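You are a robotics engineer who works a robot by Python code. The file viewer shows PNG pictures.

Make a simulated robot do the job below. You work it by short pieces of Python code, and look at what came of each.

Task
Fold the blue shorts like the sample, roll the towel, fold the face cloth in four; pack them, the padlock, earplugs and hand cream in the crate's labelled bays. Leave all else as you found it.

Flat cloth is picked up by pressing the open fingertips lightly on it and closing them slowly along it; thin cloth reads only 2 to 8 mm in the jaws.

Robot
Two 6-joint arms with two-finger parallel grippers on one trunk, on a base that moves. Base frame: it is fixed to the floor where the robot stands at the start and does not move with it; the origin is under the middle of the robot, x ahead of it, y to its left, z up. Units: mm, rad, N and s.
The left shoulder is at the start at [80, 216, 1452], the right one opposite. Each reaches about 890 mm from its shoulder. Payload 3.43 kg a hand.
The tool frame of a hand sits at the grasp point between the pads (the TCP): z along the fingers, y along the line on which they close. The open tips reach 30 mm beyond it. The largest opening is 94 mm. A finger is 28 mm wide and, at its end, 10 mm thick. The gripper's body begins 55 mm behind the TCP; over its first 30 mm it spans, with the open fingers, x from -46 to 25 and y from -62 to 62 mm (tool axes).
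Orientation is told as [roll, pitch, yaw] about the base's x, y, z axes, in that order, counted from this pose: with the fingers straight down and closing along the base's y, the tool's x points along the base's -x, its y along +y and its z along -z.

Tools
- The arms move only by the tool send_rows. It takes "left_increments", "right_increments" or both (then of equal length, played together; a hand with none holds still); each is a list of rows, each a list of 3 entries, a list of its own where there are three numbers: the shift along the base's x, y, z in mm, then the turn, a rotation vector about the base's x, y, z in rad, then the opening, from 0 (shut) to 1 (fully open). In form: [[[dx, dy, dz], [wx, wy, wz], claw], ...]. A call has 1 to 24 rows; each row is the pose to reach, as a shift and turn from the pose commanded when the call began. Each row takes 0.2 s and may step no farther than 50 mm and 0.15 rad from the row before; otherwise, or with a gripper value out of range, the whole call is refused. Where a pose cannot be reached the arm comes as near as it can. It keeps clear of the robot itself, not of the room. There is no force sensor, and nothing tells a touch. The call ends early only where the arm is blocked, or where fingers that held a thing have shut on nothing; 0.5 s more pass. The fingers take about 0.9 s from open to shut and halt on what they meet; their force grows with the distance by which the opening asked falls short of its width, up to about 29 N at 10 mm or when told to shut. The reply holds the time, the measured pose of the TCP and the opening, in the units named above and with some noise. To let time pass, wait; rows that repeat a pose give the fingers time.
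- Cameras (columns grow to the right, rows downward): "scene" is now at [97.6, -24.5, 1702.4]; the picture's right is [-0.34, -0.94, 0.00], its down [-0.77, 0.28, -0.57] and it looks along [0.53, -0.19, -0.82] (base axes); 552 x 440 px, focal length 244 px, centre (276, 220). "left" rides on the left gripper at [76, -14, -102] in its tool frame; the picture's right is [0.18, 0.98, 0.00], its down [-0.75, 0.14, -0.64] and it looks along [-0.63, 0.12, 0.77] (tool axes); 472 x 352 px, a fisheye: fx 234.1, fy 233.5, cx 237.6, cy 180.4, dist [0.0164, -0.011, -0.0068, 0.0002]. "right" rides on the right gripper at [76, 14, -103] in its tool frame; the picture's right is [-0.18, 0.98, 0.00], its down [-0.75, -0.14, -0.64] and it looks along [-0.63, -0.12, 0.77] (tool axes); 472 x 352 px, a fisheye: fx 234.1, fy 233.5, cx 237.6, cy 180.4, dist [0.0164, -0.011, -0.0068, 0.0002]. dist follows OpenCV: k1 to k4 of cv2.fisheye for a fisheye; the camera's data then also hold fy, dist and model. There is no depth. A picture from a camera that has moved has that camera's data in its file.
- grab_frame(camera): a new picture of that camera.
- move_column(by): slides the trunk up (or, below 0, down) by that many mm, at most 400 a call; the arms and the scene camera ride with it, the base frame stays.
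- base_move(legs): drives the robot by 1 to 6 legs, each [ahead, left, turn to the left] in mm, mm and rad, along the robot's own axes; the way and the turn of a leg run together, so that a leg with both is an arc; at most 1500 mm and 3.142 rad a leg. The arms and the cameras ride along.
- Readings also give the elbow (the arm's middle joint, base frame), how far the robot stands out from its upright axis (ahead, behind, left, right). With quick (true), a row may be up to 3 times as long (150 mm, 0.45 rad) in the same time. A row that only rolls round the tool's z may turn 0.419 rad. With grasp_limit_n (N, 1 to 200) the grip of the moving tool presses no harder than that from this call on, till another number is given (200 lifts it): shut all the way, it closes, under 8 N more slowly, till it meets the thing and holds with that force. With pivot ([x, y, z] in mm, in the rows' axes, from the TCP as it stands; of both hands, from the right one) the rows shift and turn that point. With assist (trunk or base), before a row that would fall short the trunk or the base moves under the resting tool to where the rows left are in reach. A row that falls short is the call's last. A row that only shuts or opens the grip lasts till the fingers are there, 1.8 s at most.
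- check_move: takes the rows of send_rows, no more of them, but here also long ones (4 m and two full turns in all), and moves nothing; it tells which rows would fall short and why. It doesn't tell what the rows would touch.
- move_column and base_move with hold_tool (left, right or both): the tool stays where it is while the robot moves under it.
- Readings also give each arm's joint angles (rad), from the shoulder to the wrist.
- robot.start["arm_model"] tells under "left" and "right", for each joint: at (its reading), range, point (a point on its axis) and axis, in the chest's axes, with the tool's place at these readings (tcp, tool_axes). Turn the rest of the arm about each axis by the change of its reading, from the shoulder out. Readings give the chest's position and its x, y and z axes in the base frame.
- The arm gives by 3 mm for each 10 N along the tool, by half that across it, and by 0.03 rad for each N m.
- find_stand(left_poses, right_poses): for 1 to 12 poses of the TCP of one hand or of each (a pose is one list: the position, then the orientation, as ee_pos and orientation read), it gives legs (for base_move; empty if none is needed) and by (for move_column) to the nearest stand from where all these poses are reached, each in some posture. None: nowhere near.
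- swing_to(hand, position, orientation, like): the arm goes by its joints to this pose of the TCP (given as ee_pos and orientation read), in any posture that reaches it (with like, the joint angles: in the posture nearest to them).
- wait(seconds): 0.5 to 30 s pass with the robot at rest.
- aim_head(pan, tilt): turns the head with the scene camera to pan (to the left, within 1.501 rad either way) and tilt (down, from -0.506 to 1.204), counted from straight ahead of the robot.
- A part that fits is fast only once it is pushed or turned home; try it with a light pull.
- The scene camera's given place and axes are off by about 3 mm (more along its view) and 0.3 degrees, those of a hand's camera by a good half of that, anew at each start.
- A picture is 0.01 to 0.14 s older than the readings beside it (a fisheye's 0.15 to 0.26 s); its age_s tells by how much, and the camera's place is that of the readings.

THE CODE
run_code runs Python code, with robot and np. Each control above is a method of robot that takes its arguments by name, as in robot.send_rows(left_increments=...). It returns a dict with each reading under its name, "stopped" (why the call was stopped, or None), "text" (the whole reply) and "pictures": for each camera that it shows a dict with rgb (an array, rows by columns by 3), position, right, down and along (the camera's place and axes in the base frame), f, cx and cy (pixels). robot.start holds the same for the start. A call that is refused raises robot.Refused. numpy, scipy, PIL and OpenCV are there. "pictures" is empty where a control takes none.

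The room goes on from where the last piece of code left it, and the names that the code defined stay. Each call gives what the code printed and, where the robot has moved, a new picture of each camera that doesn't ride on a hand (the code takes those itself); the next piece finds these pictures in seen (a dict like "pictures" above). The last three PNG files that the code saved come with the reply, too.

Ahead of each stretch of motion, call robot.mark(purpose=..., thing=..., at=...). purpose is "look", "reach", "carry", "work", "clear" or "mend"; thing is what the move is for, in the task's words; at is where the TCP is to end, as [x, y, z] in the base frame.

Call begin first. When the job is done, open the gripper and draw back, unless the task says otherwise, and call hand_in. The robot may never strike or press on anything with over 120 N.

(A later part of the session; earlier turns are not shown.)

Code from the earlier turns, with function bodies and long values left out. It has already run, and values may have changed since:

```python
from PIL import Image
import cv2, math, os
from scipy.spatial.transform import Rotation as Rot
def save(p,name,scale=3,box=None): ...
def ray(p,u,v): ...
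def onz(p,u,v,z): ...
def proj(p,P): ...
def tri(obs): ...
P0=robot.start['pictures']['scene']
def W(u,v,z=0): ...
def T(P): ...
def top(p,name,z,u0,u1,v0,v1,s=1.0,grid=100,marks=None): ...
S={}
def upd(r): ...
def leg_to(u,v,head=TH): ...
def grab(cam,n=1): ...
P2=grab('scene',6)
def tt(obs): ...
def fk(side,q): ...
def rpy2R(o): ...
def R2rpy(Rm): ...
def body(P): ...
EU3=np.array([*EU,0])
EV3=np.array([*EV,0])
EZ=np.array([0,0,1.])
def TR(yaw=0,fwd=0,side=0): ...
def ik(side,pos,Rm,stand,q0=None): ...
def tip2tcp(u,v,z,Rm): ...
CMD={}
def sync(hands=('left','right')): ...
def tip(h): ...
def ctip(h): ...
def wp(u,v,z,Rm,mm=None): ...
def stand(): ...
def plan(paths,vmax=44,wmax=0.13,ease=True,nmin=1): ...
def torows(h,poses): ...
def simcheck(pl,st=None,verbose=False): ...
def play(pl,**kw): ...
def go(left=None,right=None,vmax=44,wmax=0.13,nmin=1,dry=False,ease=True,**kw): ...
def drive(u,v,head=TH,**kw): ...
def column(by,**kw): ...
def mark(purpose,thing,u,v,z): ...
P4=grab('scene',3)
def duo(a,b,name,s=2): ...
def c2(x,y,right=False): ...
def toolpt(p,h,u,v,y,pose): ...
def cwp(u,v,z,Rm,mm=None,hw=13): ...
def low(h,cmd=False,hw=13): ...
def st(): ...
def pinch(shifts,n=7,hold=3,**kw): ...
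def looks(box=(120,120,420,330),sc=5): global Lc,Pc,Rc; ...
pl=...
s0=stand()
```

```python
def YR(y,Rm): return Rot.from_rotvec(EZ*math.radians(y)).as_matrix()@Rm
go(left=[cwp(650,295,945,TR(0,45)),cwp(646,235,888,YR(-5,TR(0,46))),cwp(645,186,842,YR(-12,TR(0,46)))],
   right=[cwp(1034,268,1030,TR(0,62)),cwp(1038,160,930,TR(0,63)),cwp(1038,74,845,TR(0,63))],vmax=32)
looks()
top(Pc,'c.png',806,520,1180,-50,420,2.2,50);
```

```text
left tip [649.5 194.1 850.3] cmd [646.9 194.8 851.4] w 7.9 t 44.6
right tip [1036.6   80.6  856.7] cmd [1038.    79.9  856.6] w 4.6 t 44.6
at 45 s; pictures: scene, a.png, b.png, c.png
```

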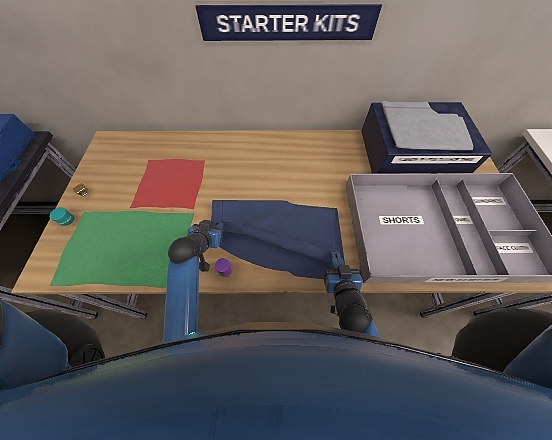

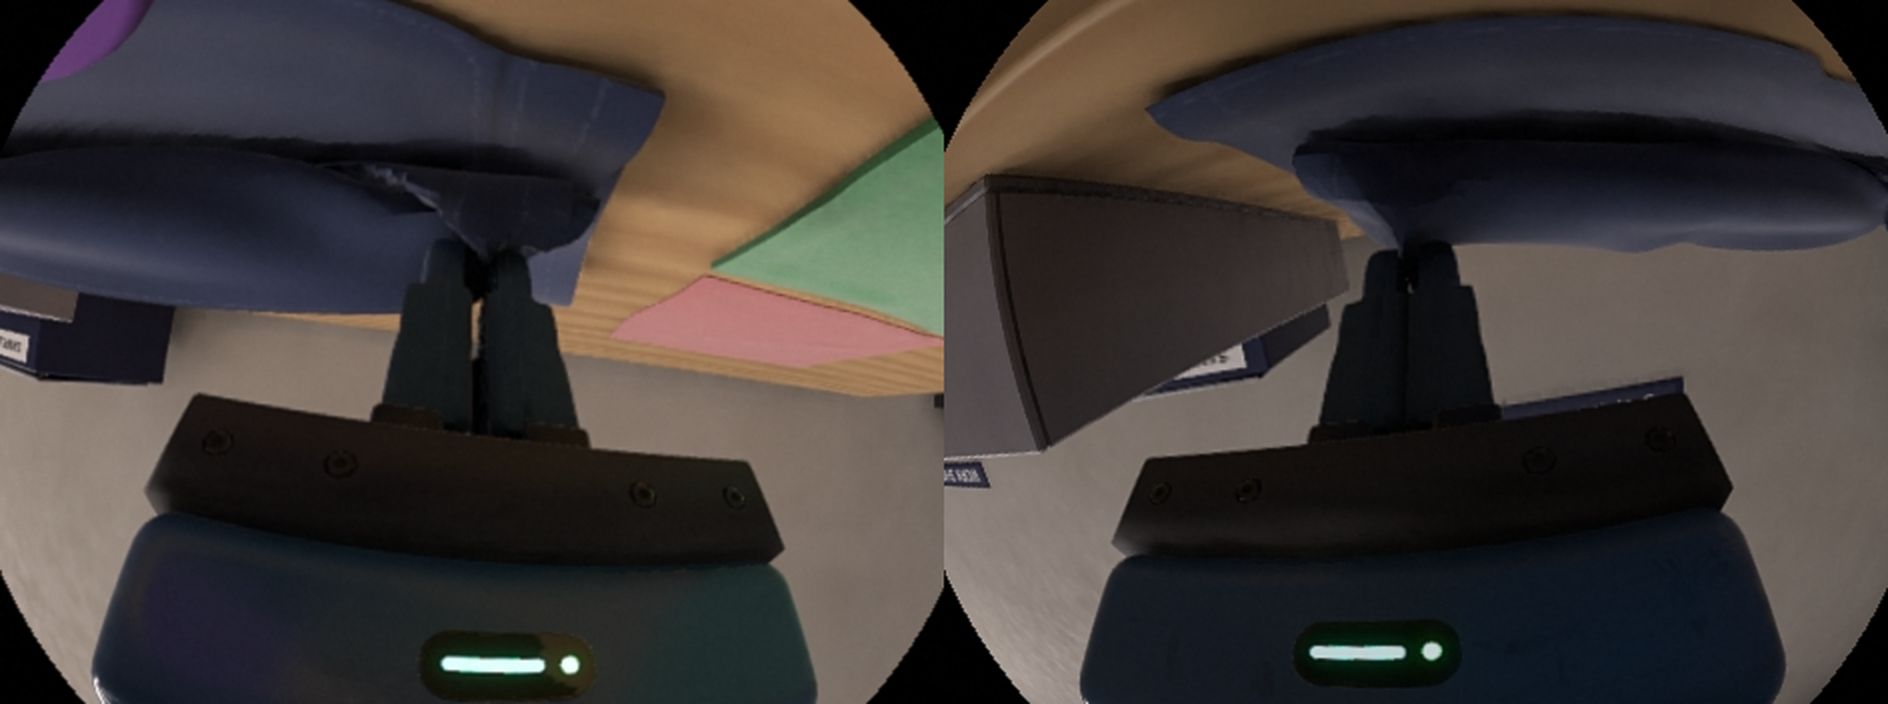

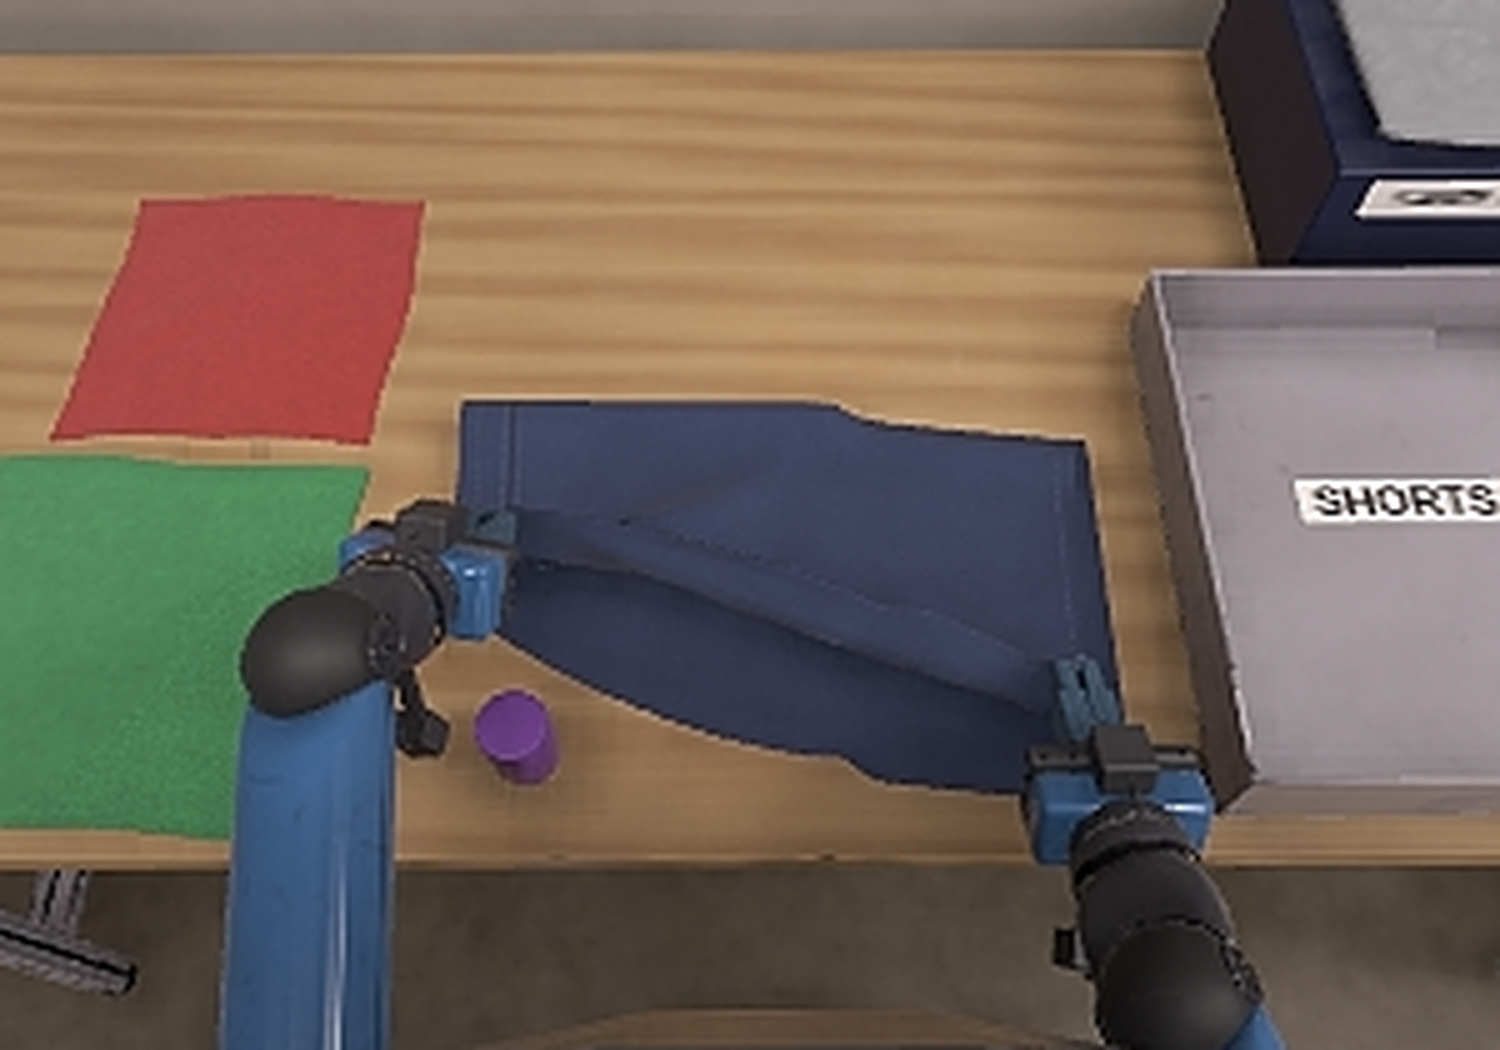

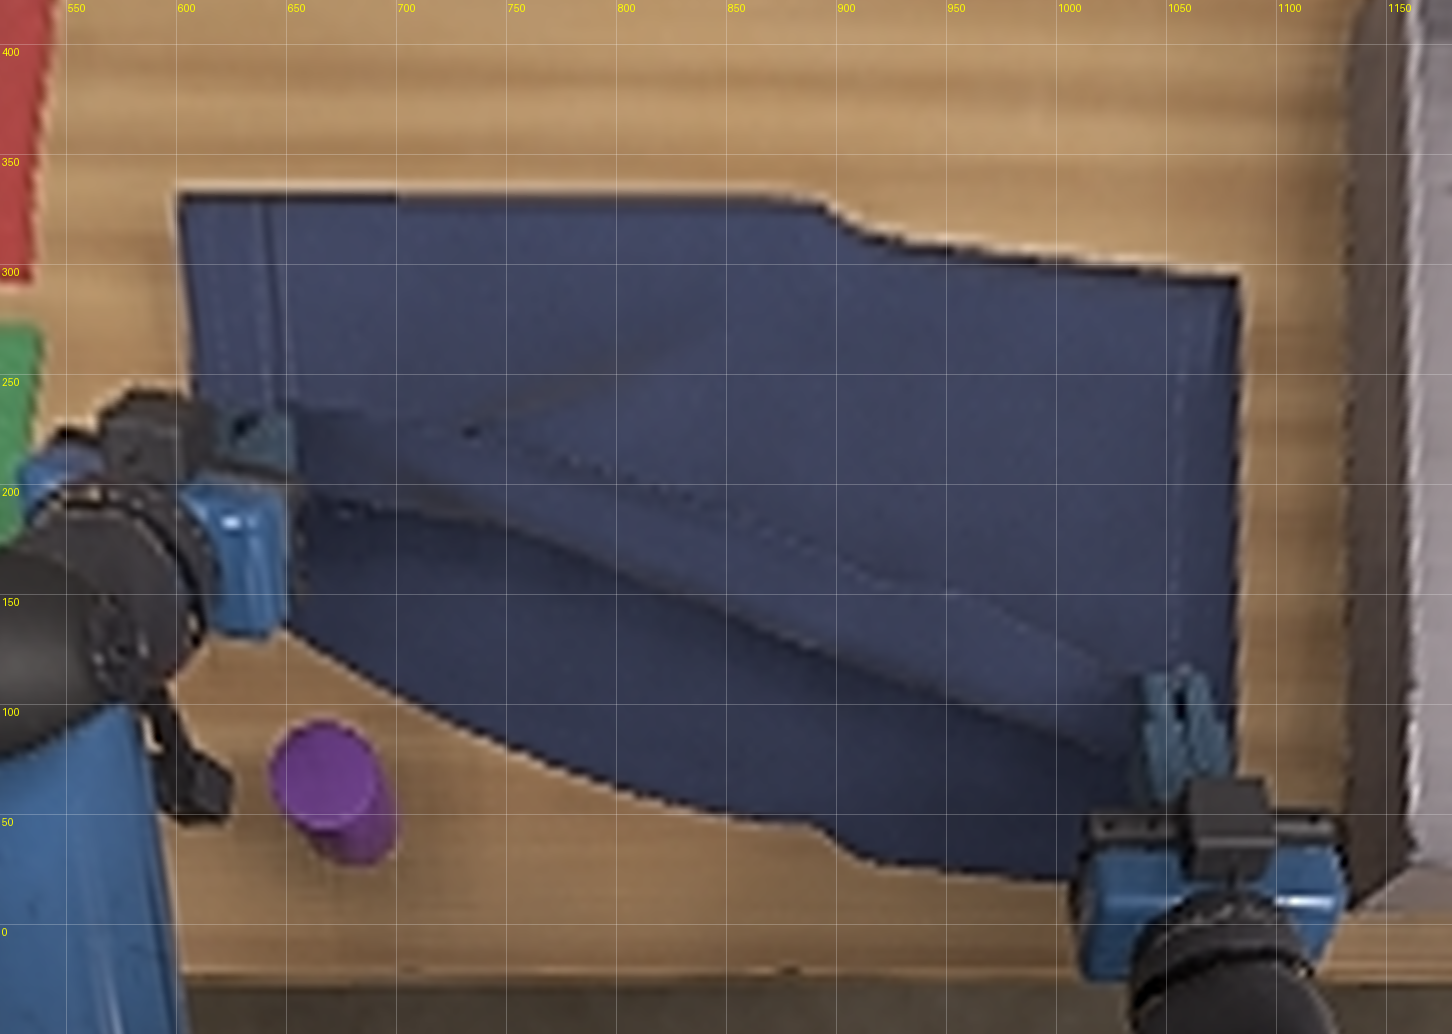

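```python
mark('work','blue shorts: fold leg onto leg',1034,50,830)
go(left=[cwp(648,168,820,YR(-22,TR(0,44)))],right=[cwp(1034,50,820,TR(0,63))],vmax=15)
La=grab('left');Ra=grab('right');duo(La,Ra,'c.png')
mark('clear','blue shorts',1040,-20,900)
go(left=[cwp(648,164,820,YR(-22,TR(0,44)),35),cwp(630,130,850,YR(-22,TR(0,40)),50),cwp(580,150,930,YR(-22,TR(0,25)),50)],
   right=[cwp(1034,46,820,TR(0,63),35),cwp(1036,10,845,TR(0,58),50),cwp(1045,30,930,TR(0,35),50)],vmax=30,nmin=9) if False else None
def release(hs,mm=35,n=3):
    return play({h:[(CMD[h][0],CMD[h][1],min(1,mm/94))]*n for h in hs})
release(('left','right'),36,2)
go(left=[cwp(635,135,845,YR(-22,TR(0,40)),50),cwp(585,150,930,YR(-22,TR(0,25)),50)],
   right=[cwp(1036,15,842,TR(0,58),50),cwp(1045,40,930,TR(0,35),50)],vmax=35)
looks()
top(Pc,'b.png',806,520,1180,-50,420,2.2,50);
```

```text
left tip [653.  176.5 828.2] cmd [651.5 176.7 829. ] w 5.9 t 45.9
right tip [1033.1   56.6  831.9] cmd [1034.    55.9  831.6] w 4.6 t 45.9
left tip [651.8 177.1 828.6] cmd [651.5 176.7 829. ] w 36.0 t 47.0
right tip [1034.6   56.2  831. ] cmd [1034.    55.9  831.6] w 35.6 t 47.0
left tip [589.9 161.1 934.6] cmd [589.4 160.9 935.5] w 50.2 t 48.7
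right tip [1044.4   48.2  931.3] cmd [1045.    50.6  937.5] w 49.5 t 48.7
at 49 s; pictures: scene, c.png, a.png, b.png
```

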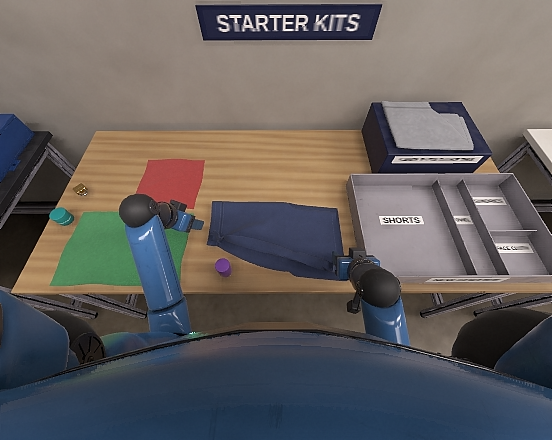

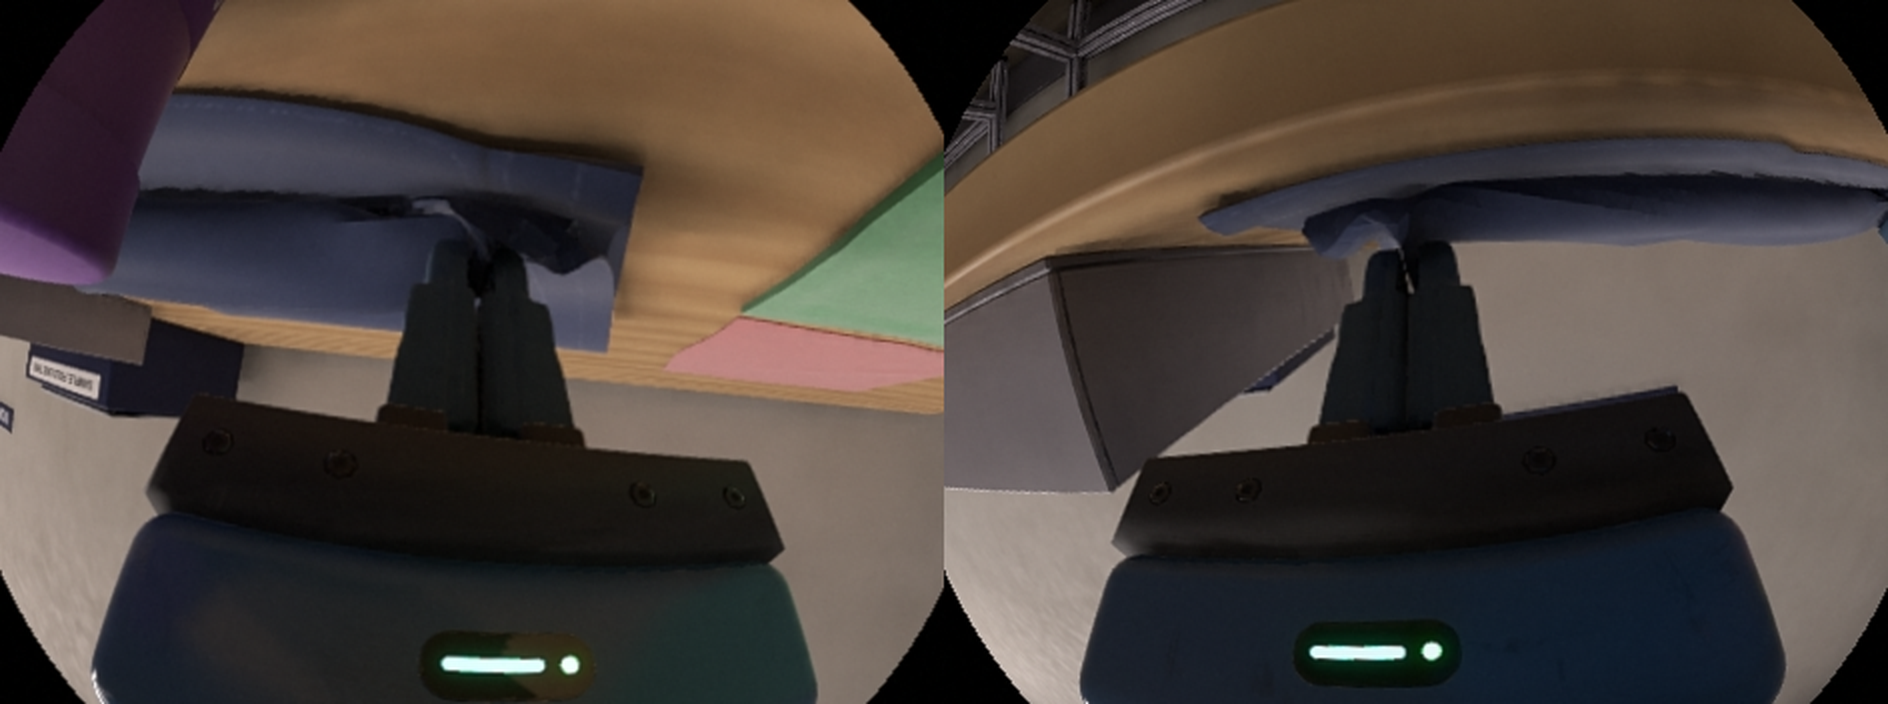

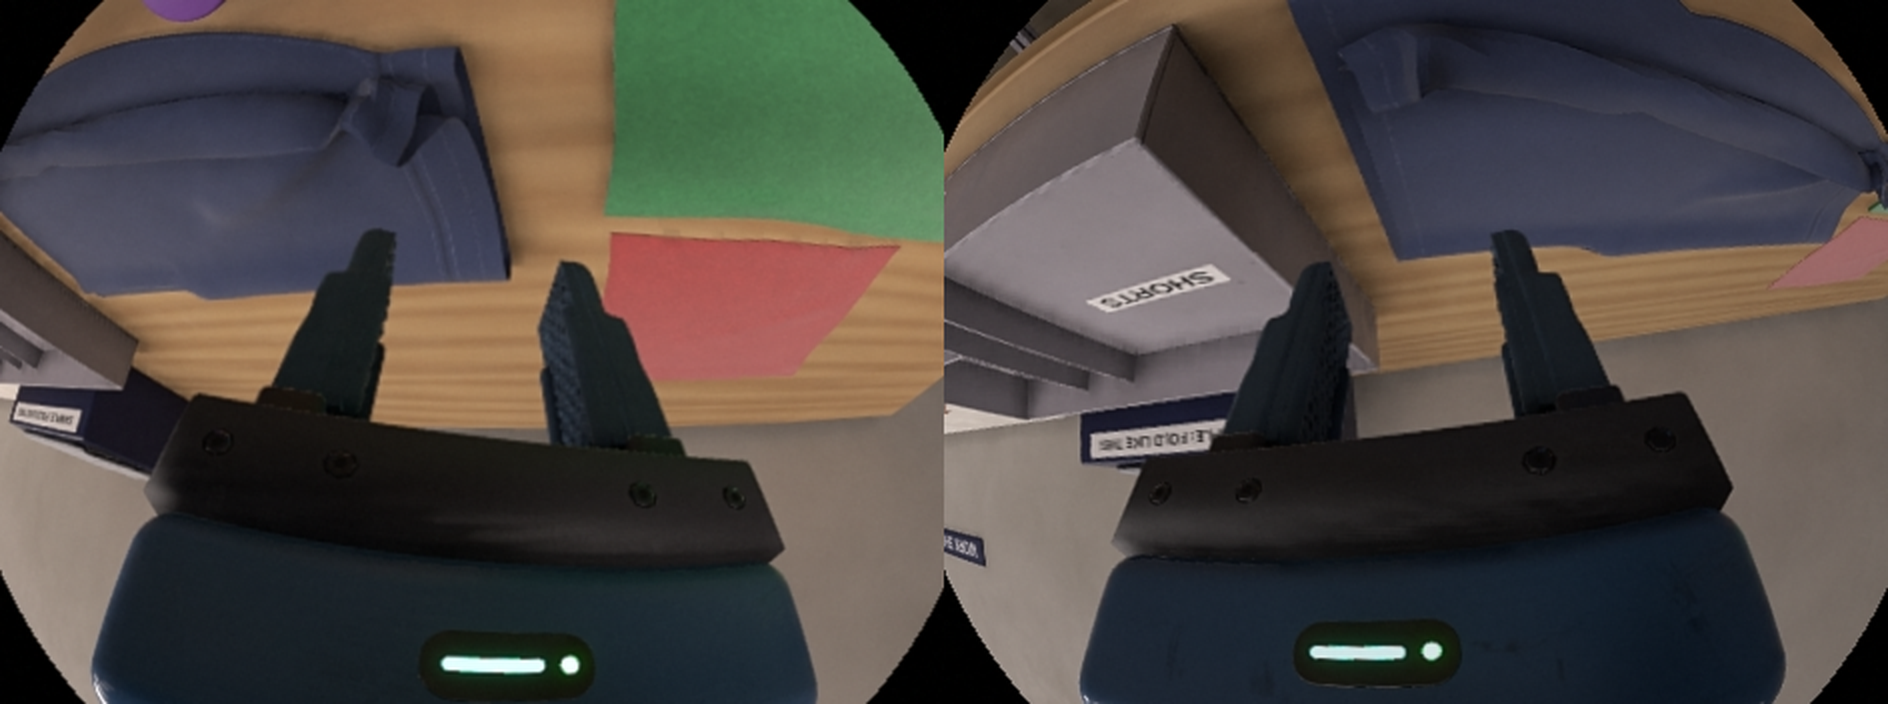

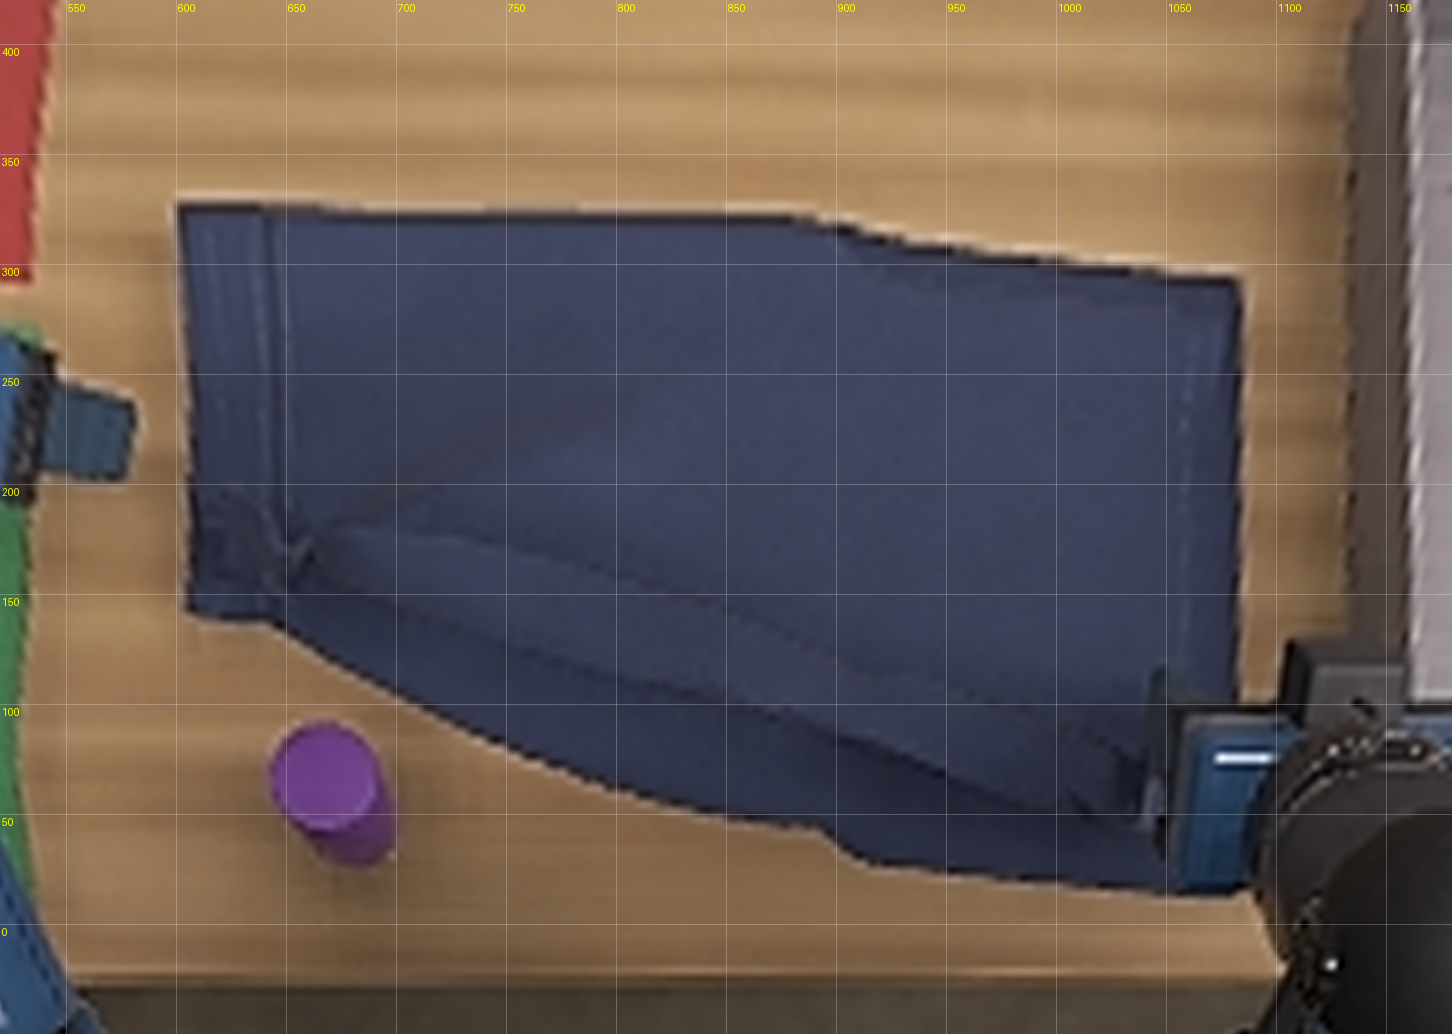

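```python
sync(['right'])
print(S['right_joint angles'])
mark('mend','blue shorts: smooth out the turned-back edge',790,180,835)
RL=TR(-105);RR=TR(75)
pl=go(left=[wp(700,175,910,YR(-65,TR(0,10)),25),wp(789,184,850,RL,6)],right=[wp(1010,100,905,YR(35,TR(0,12)),25),wp(969,126,850,RR,6)],dry=True)
print(robot.check_move(**{h+'_increments':torows(h,ps) for h,ps in pl.items()})['text'])
```

```text
[-0.14, -0.581, 0.0, 2.56, -0.082, -1.349, 0.133]
left rows 13 ik err [0, 0, 0, 1, 5, 7, 7, 6, 3, 0, 0, 0, 0] min elbow z 989 max dq 0.09 end q [-0.36  0.26  0.    1.66 -0.   -1.92 -1.47]
right rows 13 ik err [0, 0, 0, 0, 0, 0, 0, 1, 4, 4, 1, 0, 0] min elbow z 988 max dq 0.15 end q [-0.26  0.07  0.    1.91  0.   -1.98 -1.05]
left hand would fall short: row 5, 6, 7, 8 (row 5: joint 5 at its end (1 is at the shoulder); short by 9.0 mm and 0.07 rad; another posture of the arm reaches the last pose; with assist the robot looks for a place from which the rows are in reach)
right hand would fall short: row 9, 10 (row 9: joint 5 at its end (1 is at the shoulder); short by 5.0 mm and 0.07 rad; another posture of the arm reaches the last pose; with assist the robot looks for a place from which the rows are in reach)
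at 49 s; pictures: scene
```

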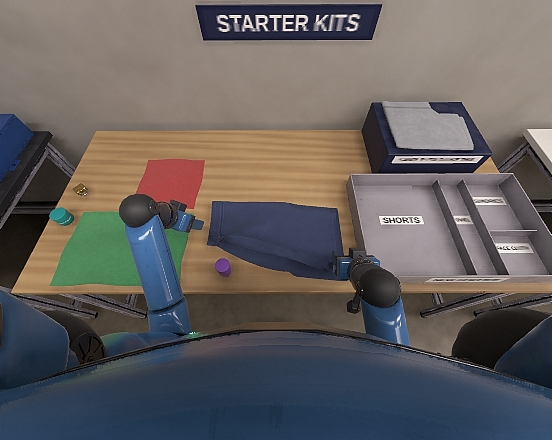

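```python
column(45)
pl=go(left=[wp(700,178,925,YR(-65,TR(0,12)),25),wp(789,184,850,RL,6)],right=[wp(1005,100,915,YR(40,TR(0,14)),25),wp(969,126,850,RR,6)],dry=True)
def chk(pl):
    t=robot.check_move(**{h+'_increments':torows(h,ps[:24]) for h,ps in pl.items()})['text']; print(t); return t.startswith('every')
if chk(pl):
    play(pl); looks()
    a=top(Lc,None,809,620,940,20,280,3,20); b=top(Rc,None,809,820,1140,-20,240,3,20)
    Image.fromarray(np.hstack([a,b])).save('c.png')
```

```text
col None [ 8.47659e+02 -3.07257e+02 -4.00000e-03  1.39620e+03] [590.  161.1 979.5] [1044.5   48.6  976. ] t 49.8
left rows 13 ik err [0, 0, 0, 0, 0, 0, 0, 0, 0, 0, 0, 0, 0] min elbow z 1034 max dq 0.08 end q [-0.36  0.24  0.    1.55 -0.   -1.79 -1.47]
right rows 13 ik err [0, 0, 0, 0, 0, 0, 0, 0, 0, 0, 0, 0, 0] min elbow z 1032 max dq 0.14 end q [-0.26  0.04  0.    1.8   0.   -1.84 -1.05]
every row is in reach
left tip [788.8 184.1 850.5] cmd [789. 184. 850.] w 5.9 t 53.4
right tip [969.3 125.7 850.2] cmd [969. 126. 850.] w 5.3 t 53.4
at 53 s; pictures: scene, a.png, b.png, c.png
```

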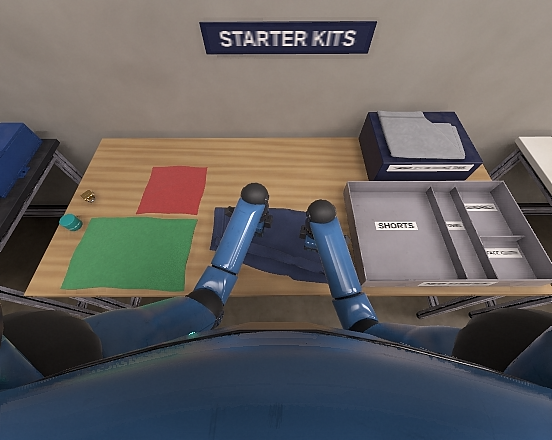

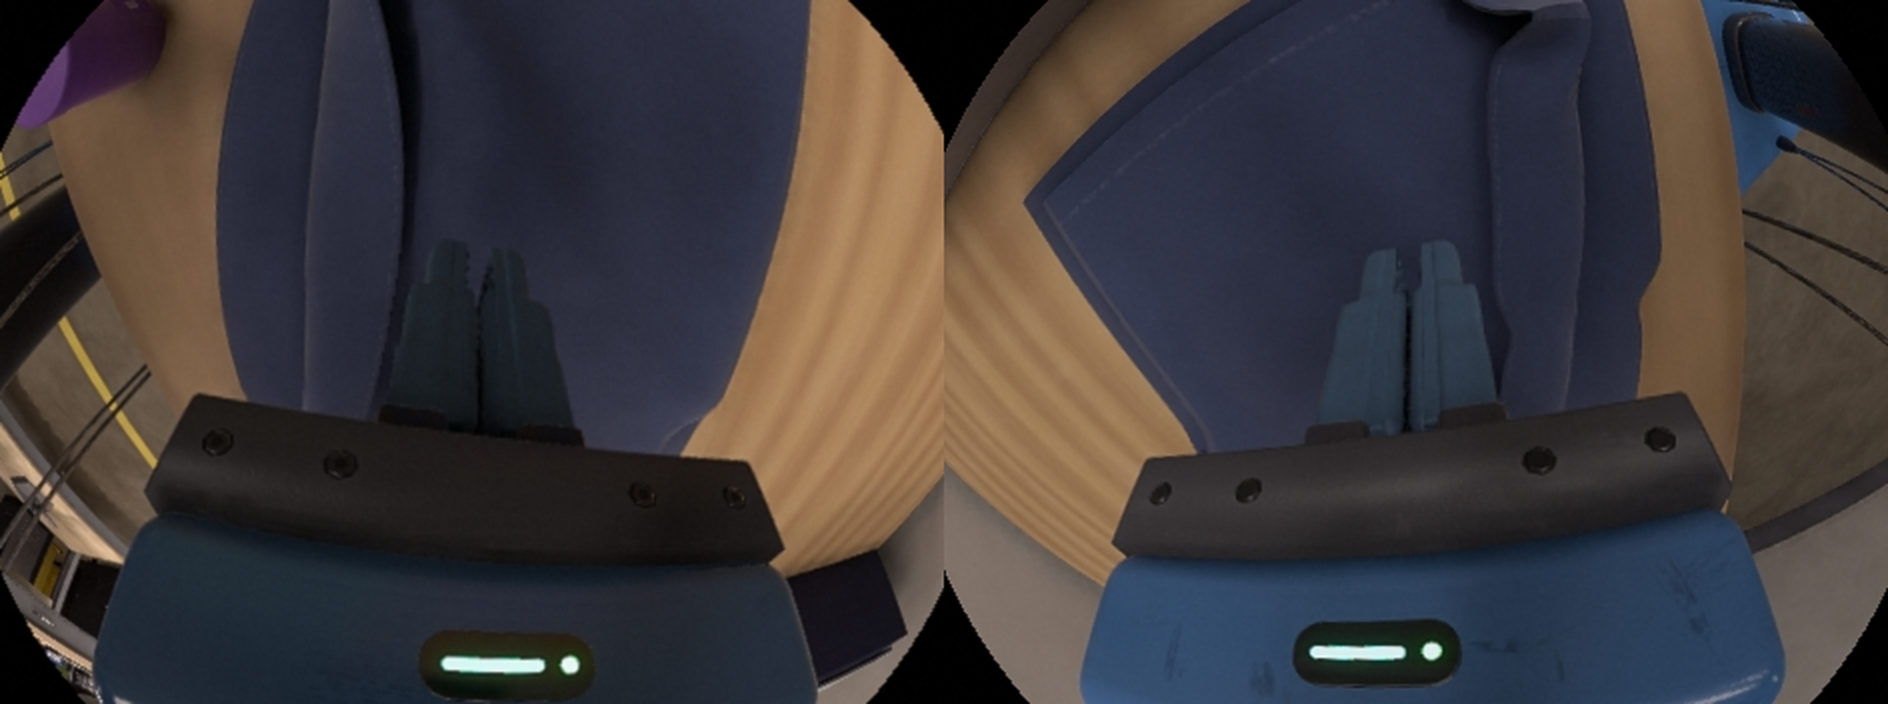

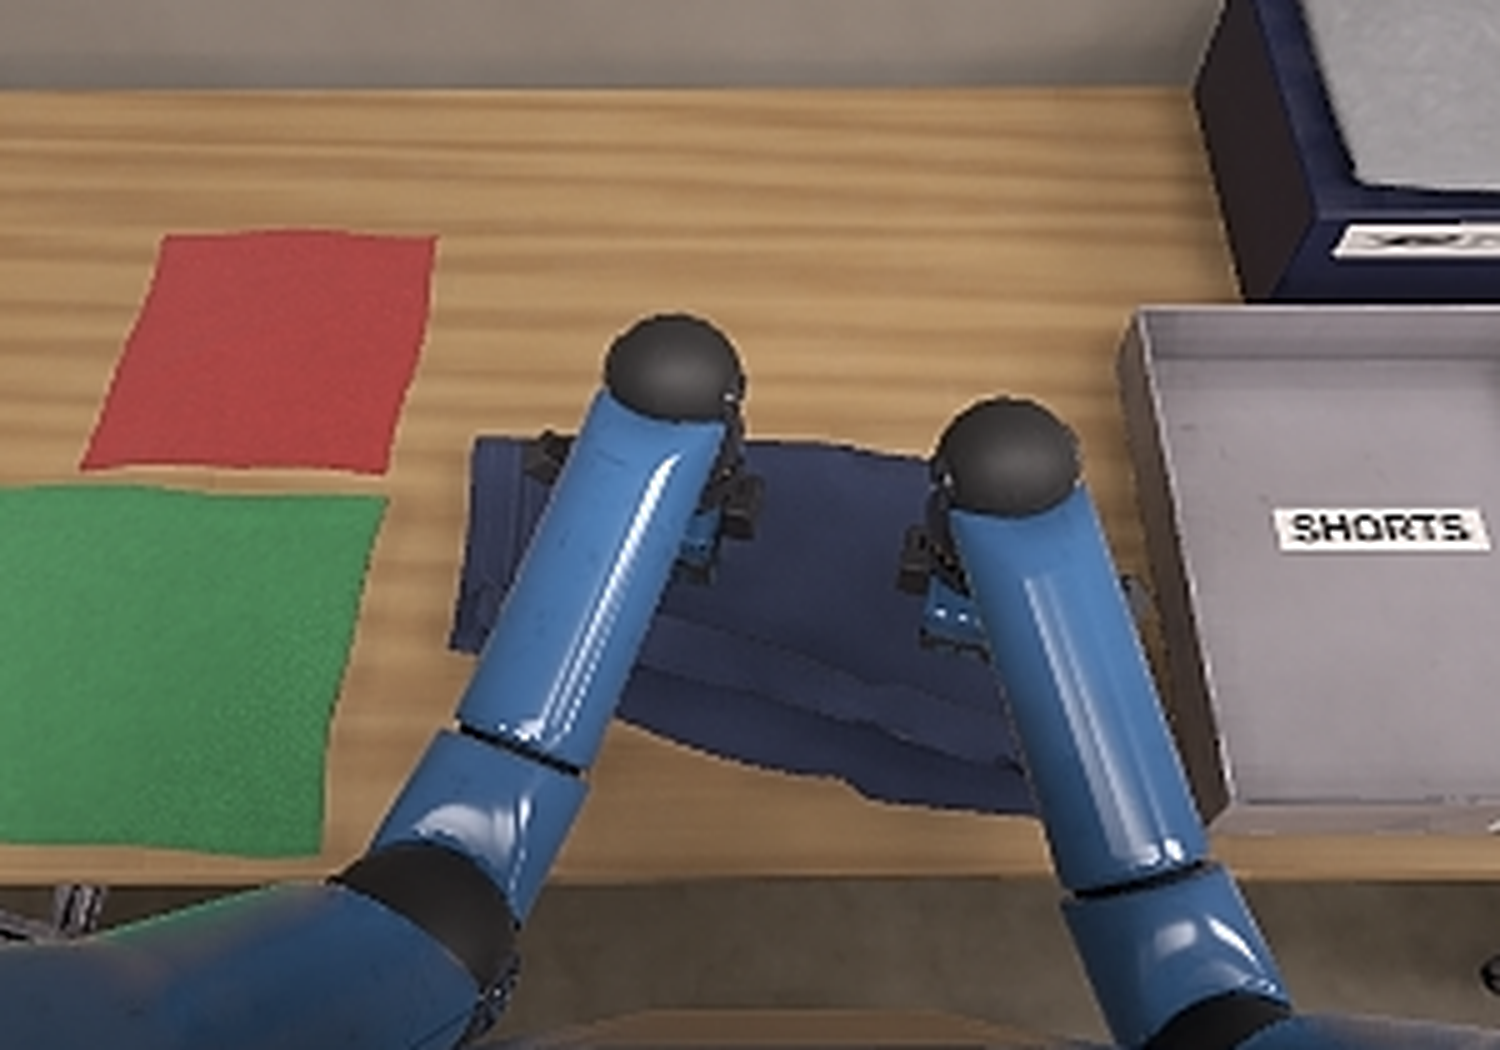

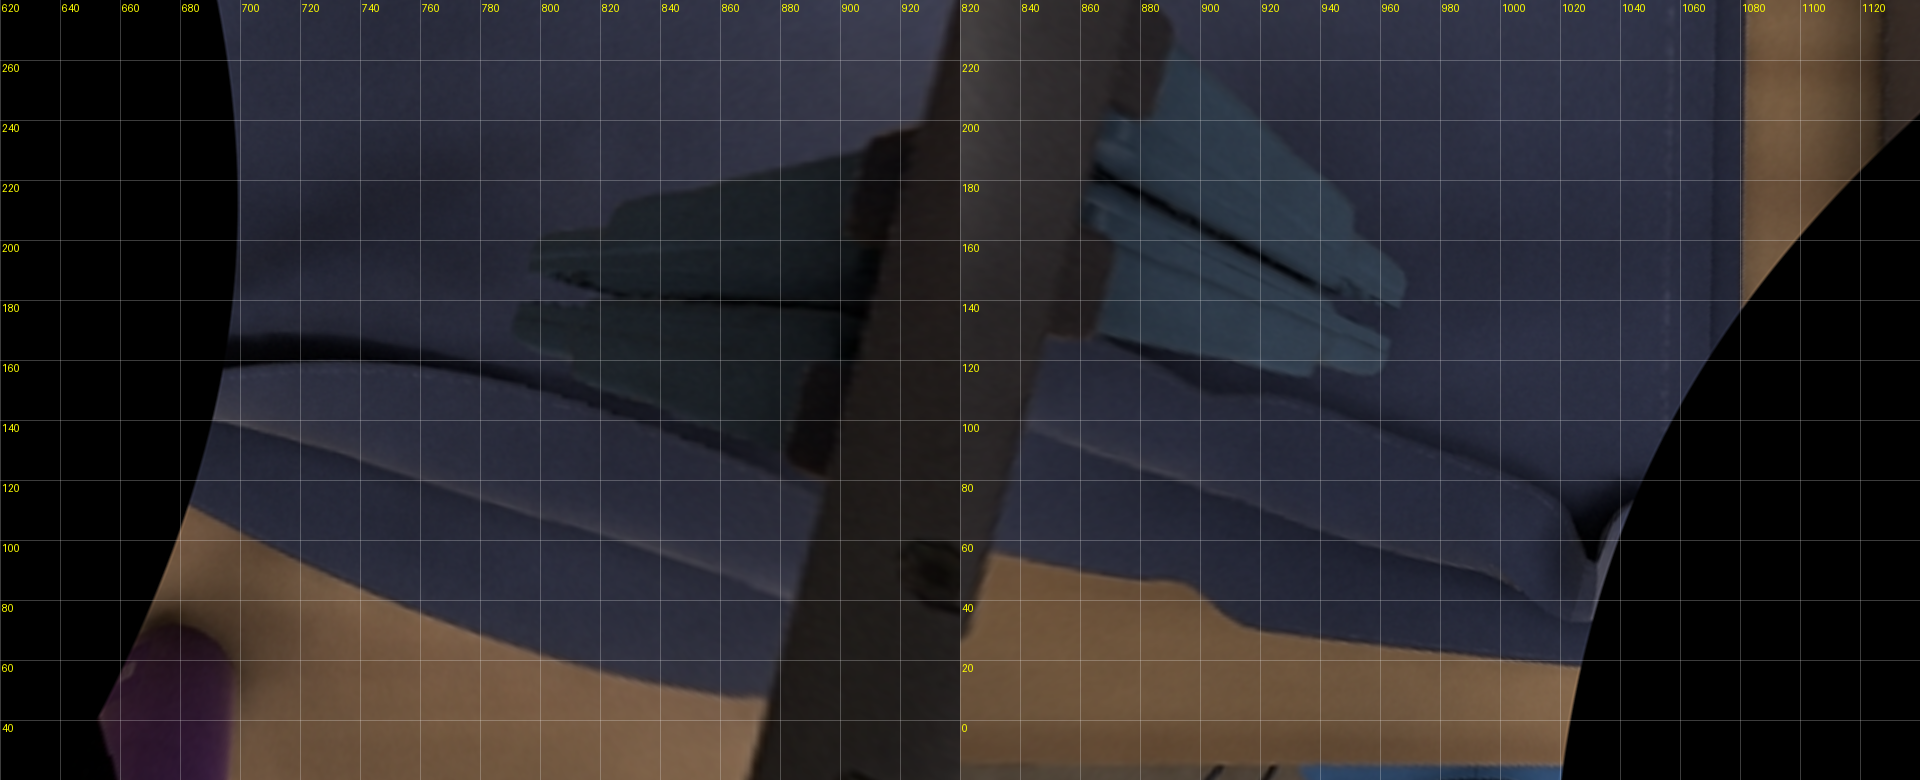

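```python
go(left=[wp(768,180,806,RL,6)],right=[wp(975,116,806,RR,6)],vmax=22)
La=grab('left');Ra=grab('right');duo(La,Ra,'a.png')
def spread(dirs,to,n=6,lag=1):
    """open to 'to' mm while the hand shifts along dirs so that the rear finger stands"""
    pl={}
    for h,d in dirs.items():
        p,Rm,o=CMD[h]; o1=min(1,to/94); D=(d[0]*EU3+d[1]*EV3)*(o1-o)*94/2
        pl[h]=[(p+D*np.clip((i-lag*0.7)/n,0,1),Rm,o+(o1-o)*min(1,i/n)) for i in range(1,n+lag+1)]
    return play(pl)
```

```text
left tip [768.2 180.6 806.8] cmd [768. 180. 806.] w 5.9 t 54.5
right tip [975.8 116.4 806.6] cmd [975. 116. 806.] w 5.3 t 54.5
at 55 s; pictures: scene, a.png
```

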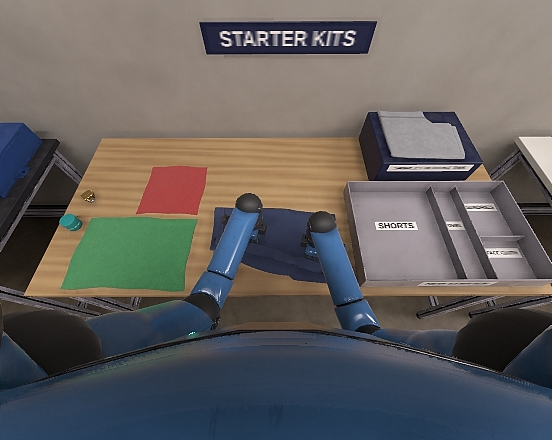

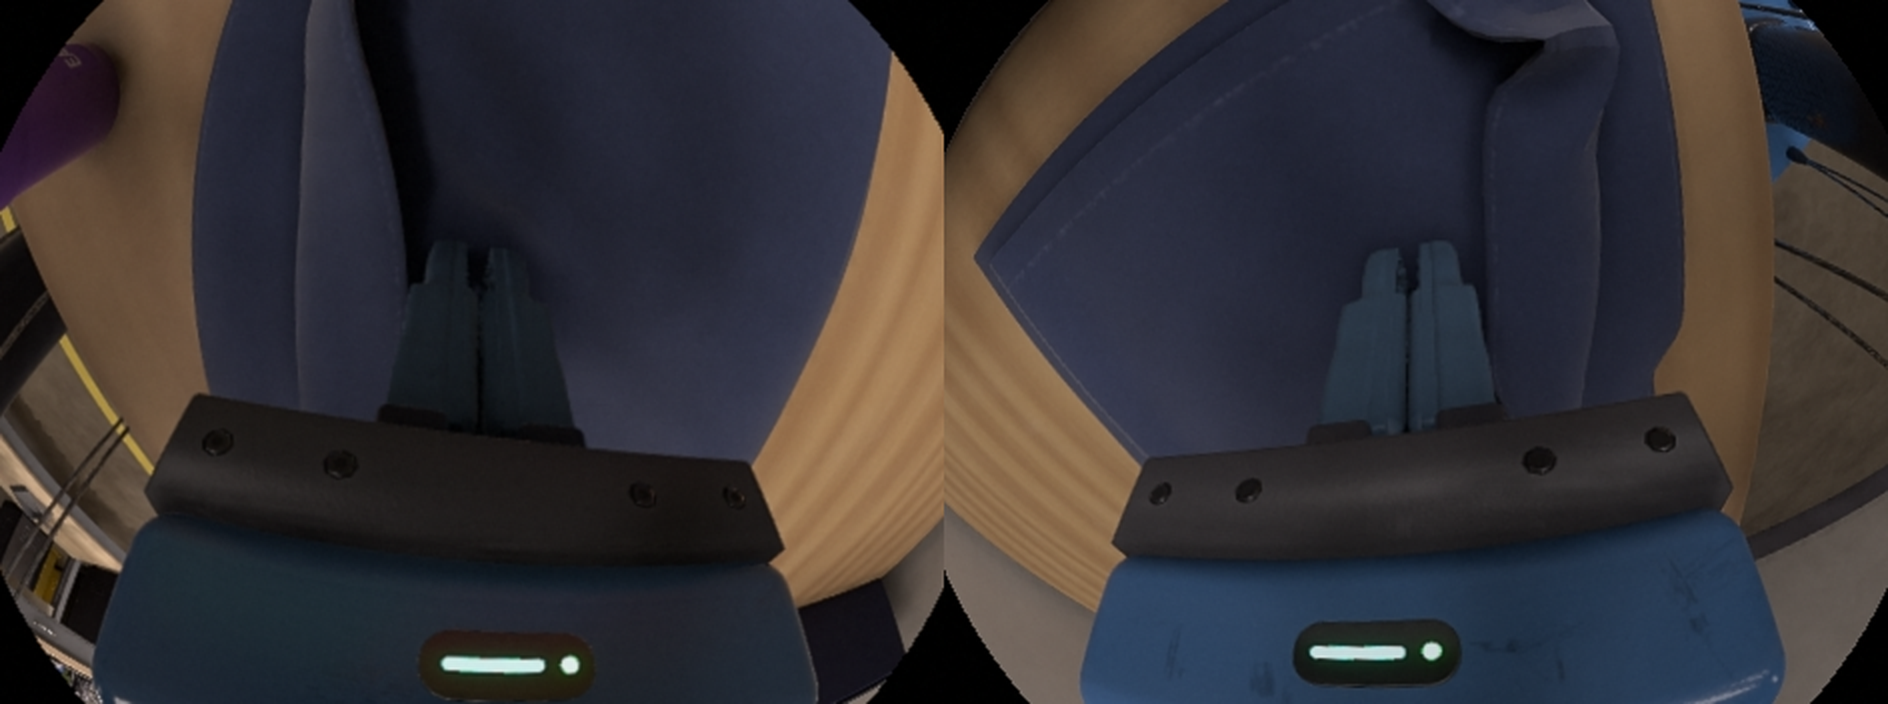

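```python
dn=(-0.259,-0.966)
spread({'left':dn,'right':dn},66,5)
La=grab('left');Ra=grab('right');duo(La,Ra,'a.png')
```

```text
left tip [760.  151.1 807. ] cmd [760.2 151.  806. ] w 66.0 t 56.1
right tip [967.7  87.3 806.9] cmd [967.2  87.  806. ] w 66.0 t 56.1
at 56 s; pictures: scene, a.png
```

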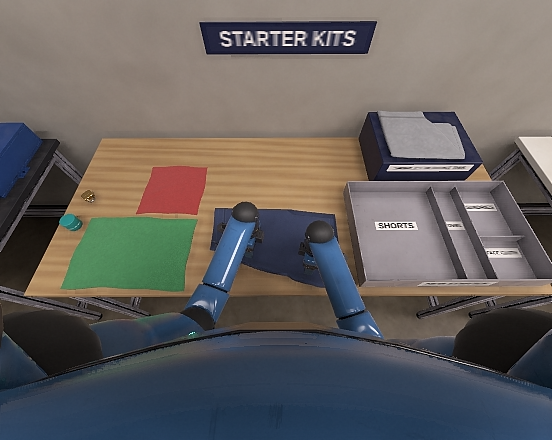

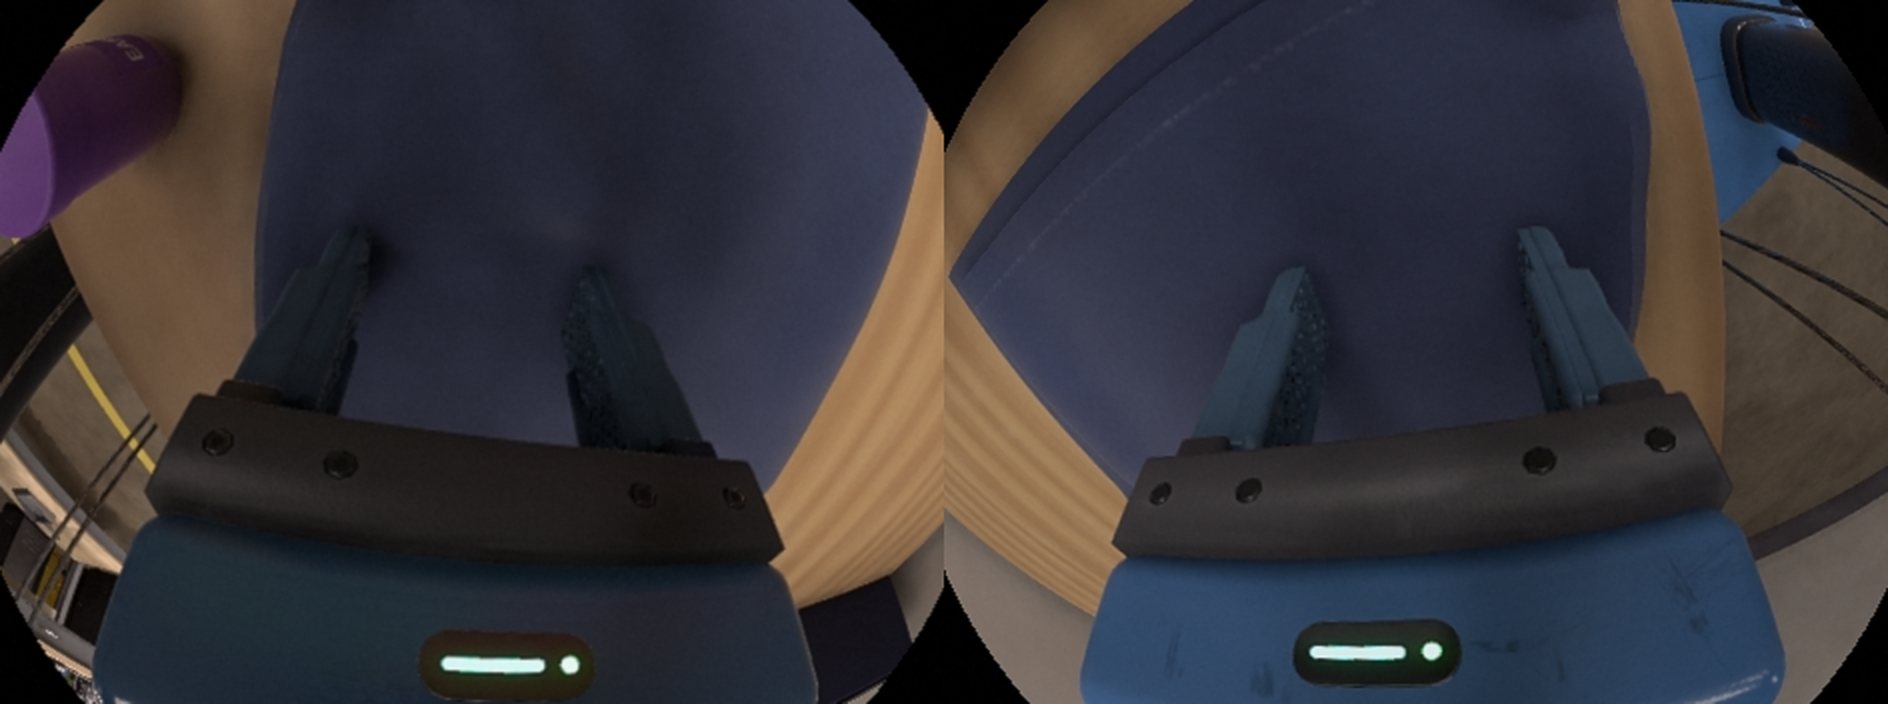

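```python
mark('clear','blue shorts',640,120,930)
pl=go(left=[wp(755,148,835,RL,66),wp(640,150,915,YR(-85,TR(0,10)),60)],right=[wp(967,87,835,RR,66),wp(1010,110,905,YR(75,TR(0,10)),60)],dry=True)
if chk(pl):
    play(pl); looks()
    a=top(Lc,None,809,540,860,60,350,3,20); b=top(Rc,None,809,820,1140,-20,270,3,20)
    Image.fromarray(np.hstack([a,b])).save('c.png')
```

```text
left rows 6 ik err [0, 0, 0, 0, 0, 2] min elbow z 1039 max dq 0.14 end q [ 0.09  0.1   0.    1.93  0.19 -2.01 -1.49]
right rows 6 ik err [0, 0, 0, 0, 0, 0] min elbow z 1032 max dq 0.09 end q [-0.05 -0.03  0.    2.05  0.18 -1.96 -1.19]
every row is in reach
left tip [640.3 151.2 913.4] cmd [640. 150. 915.] w 59.7 t 57.7
right tip [1011.1  110.6  905.6] cmd [1010.  110.  905.] w 60.1 t 57.7
at 58 s; pictures: scene, a.png, b.png, c.png
```

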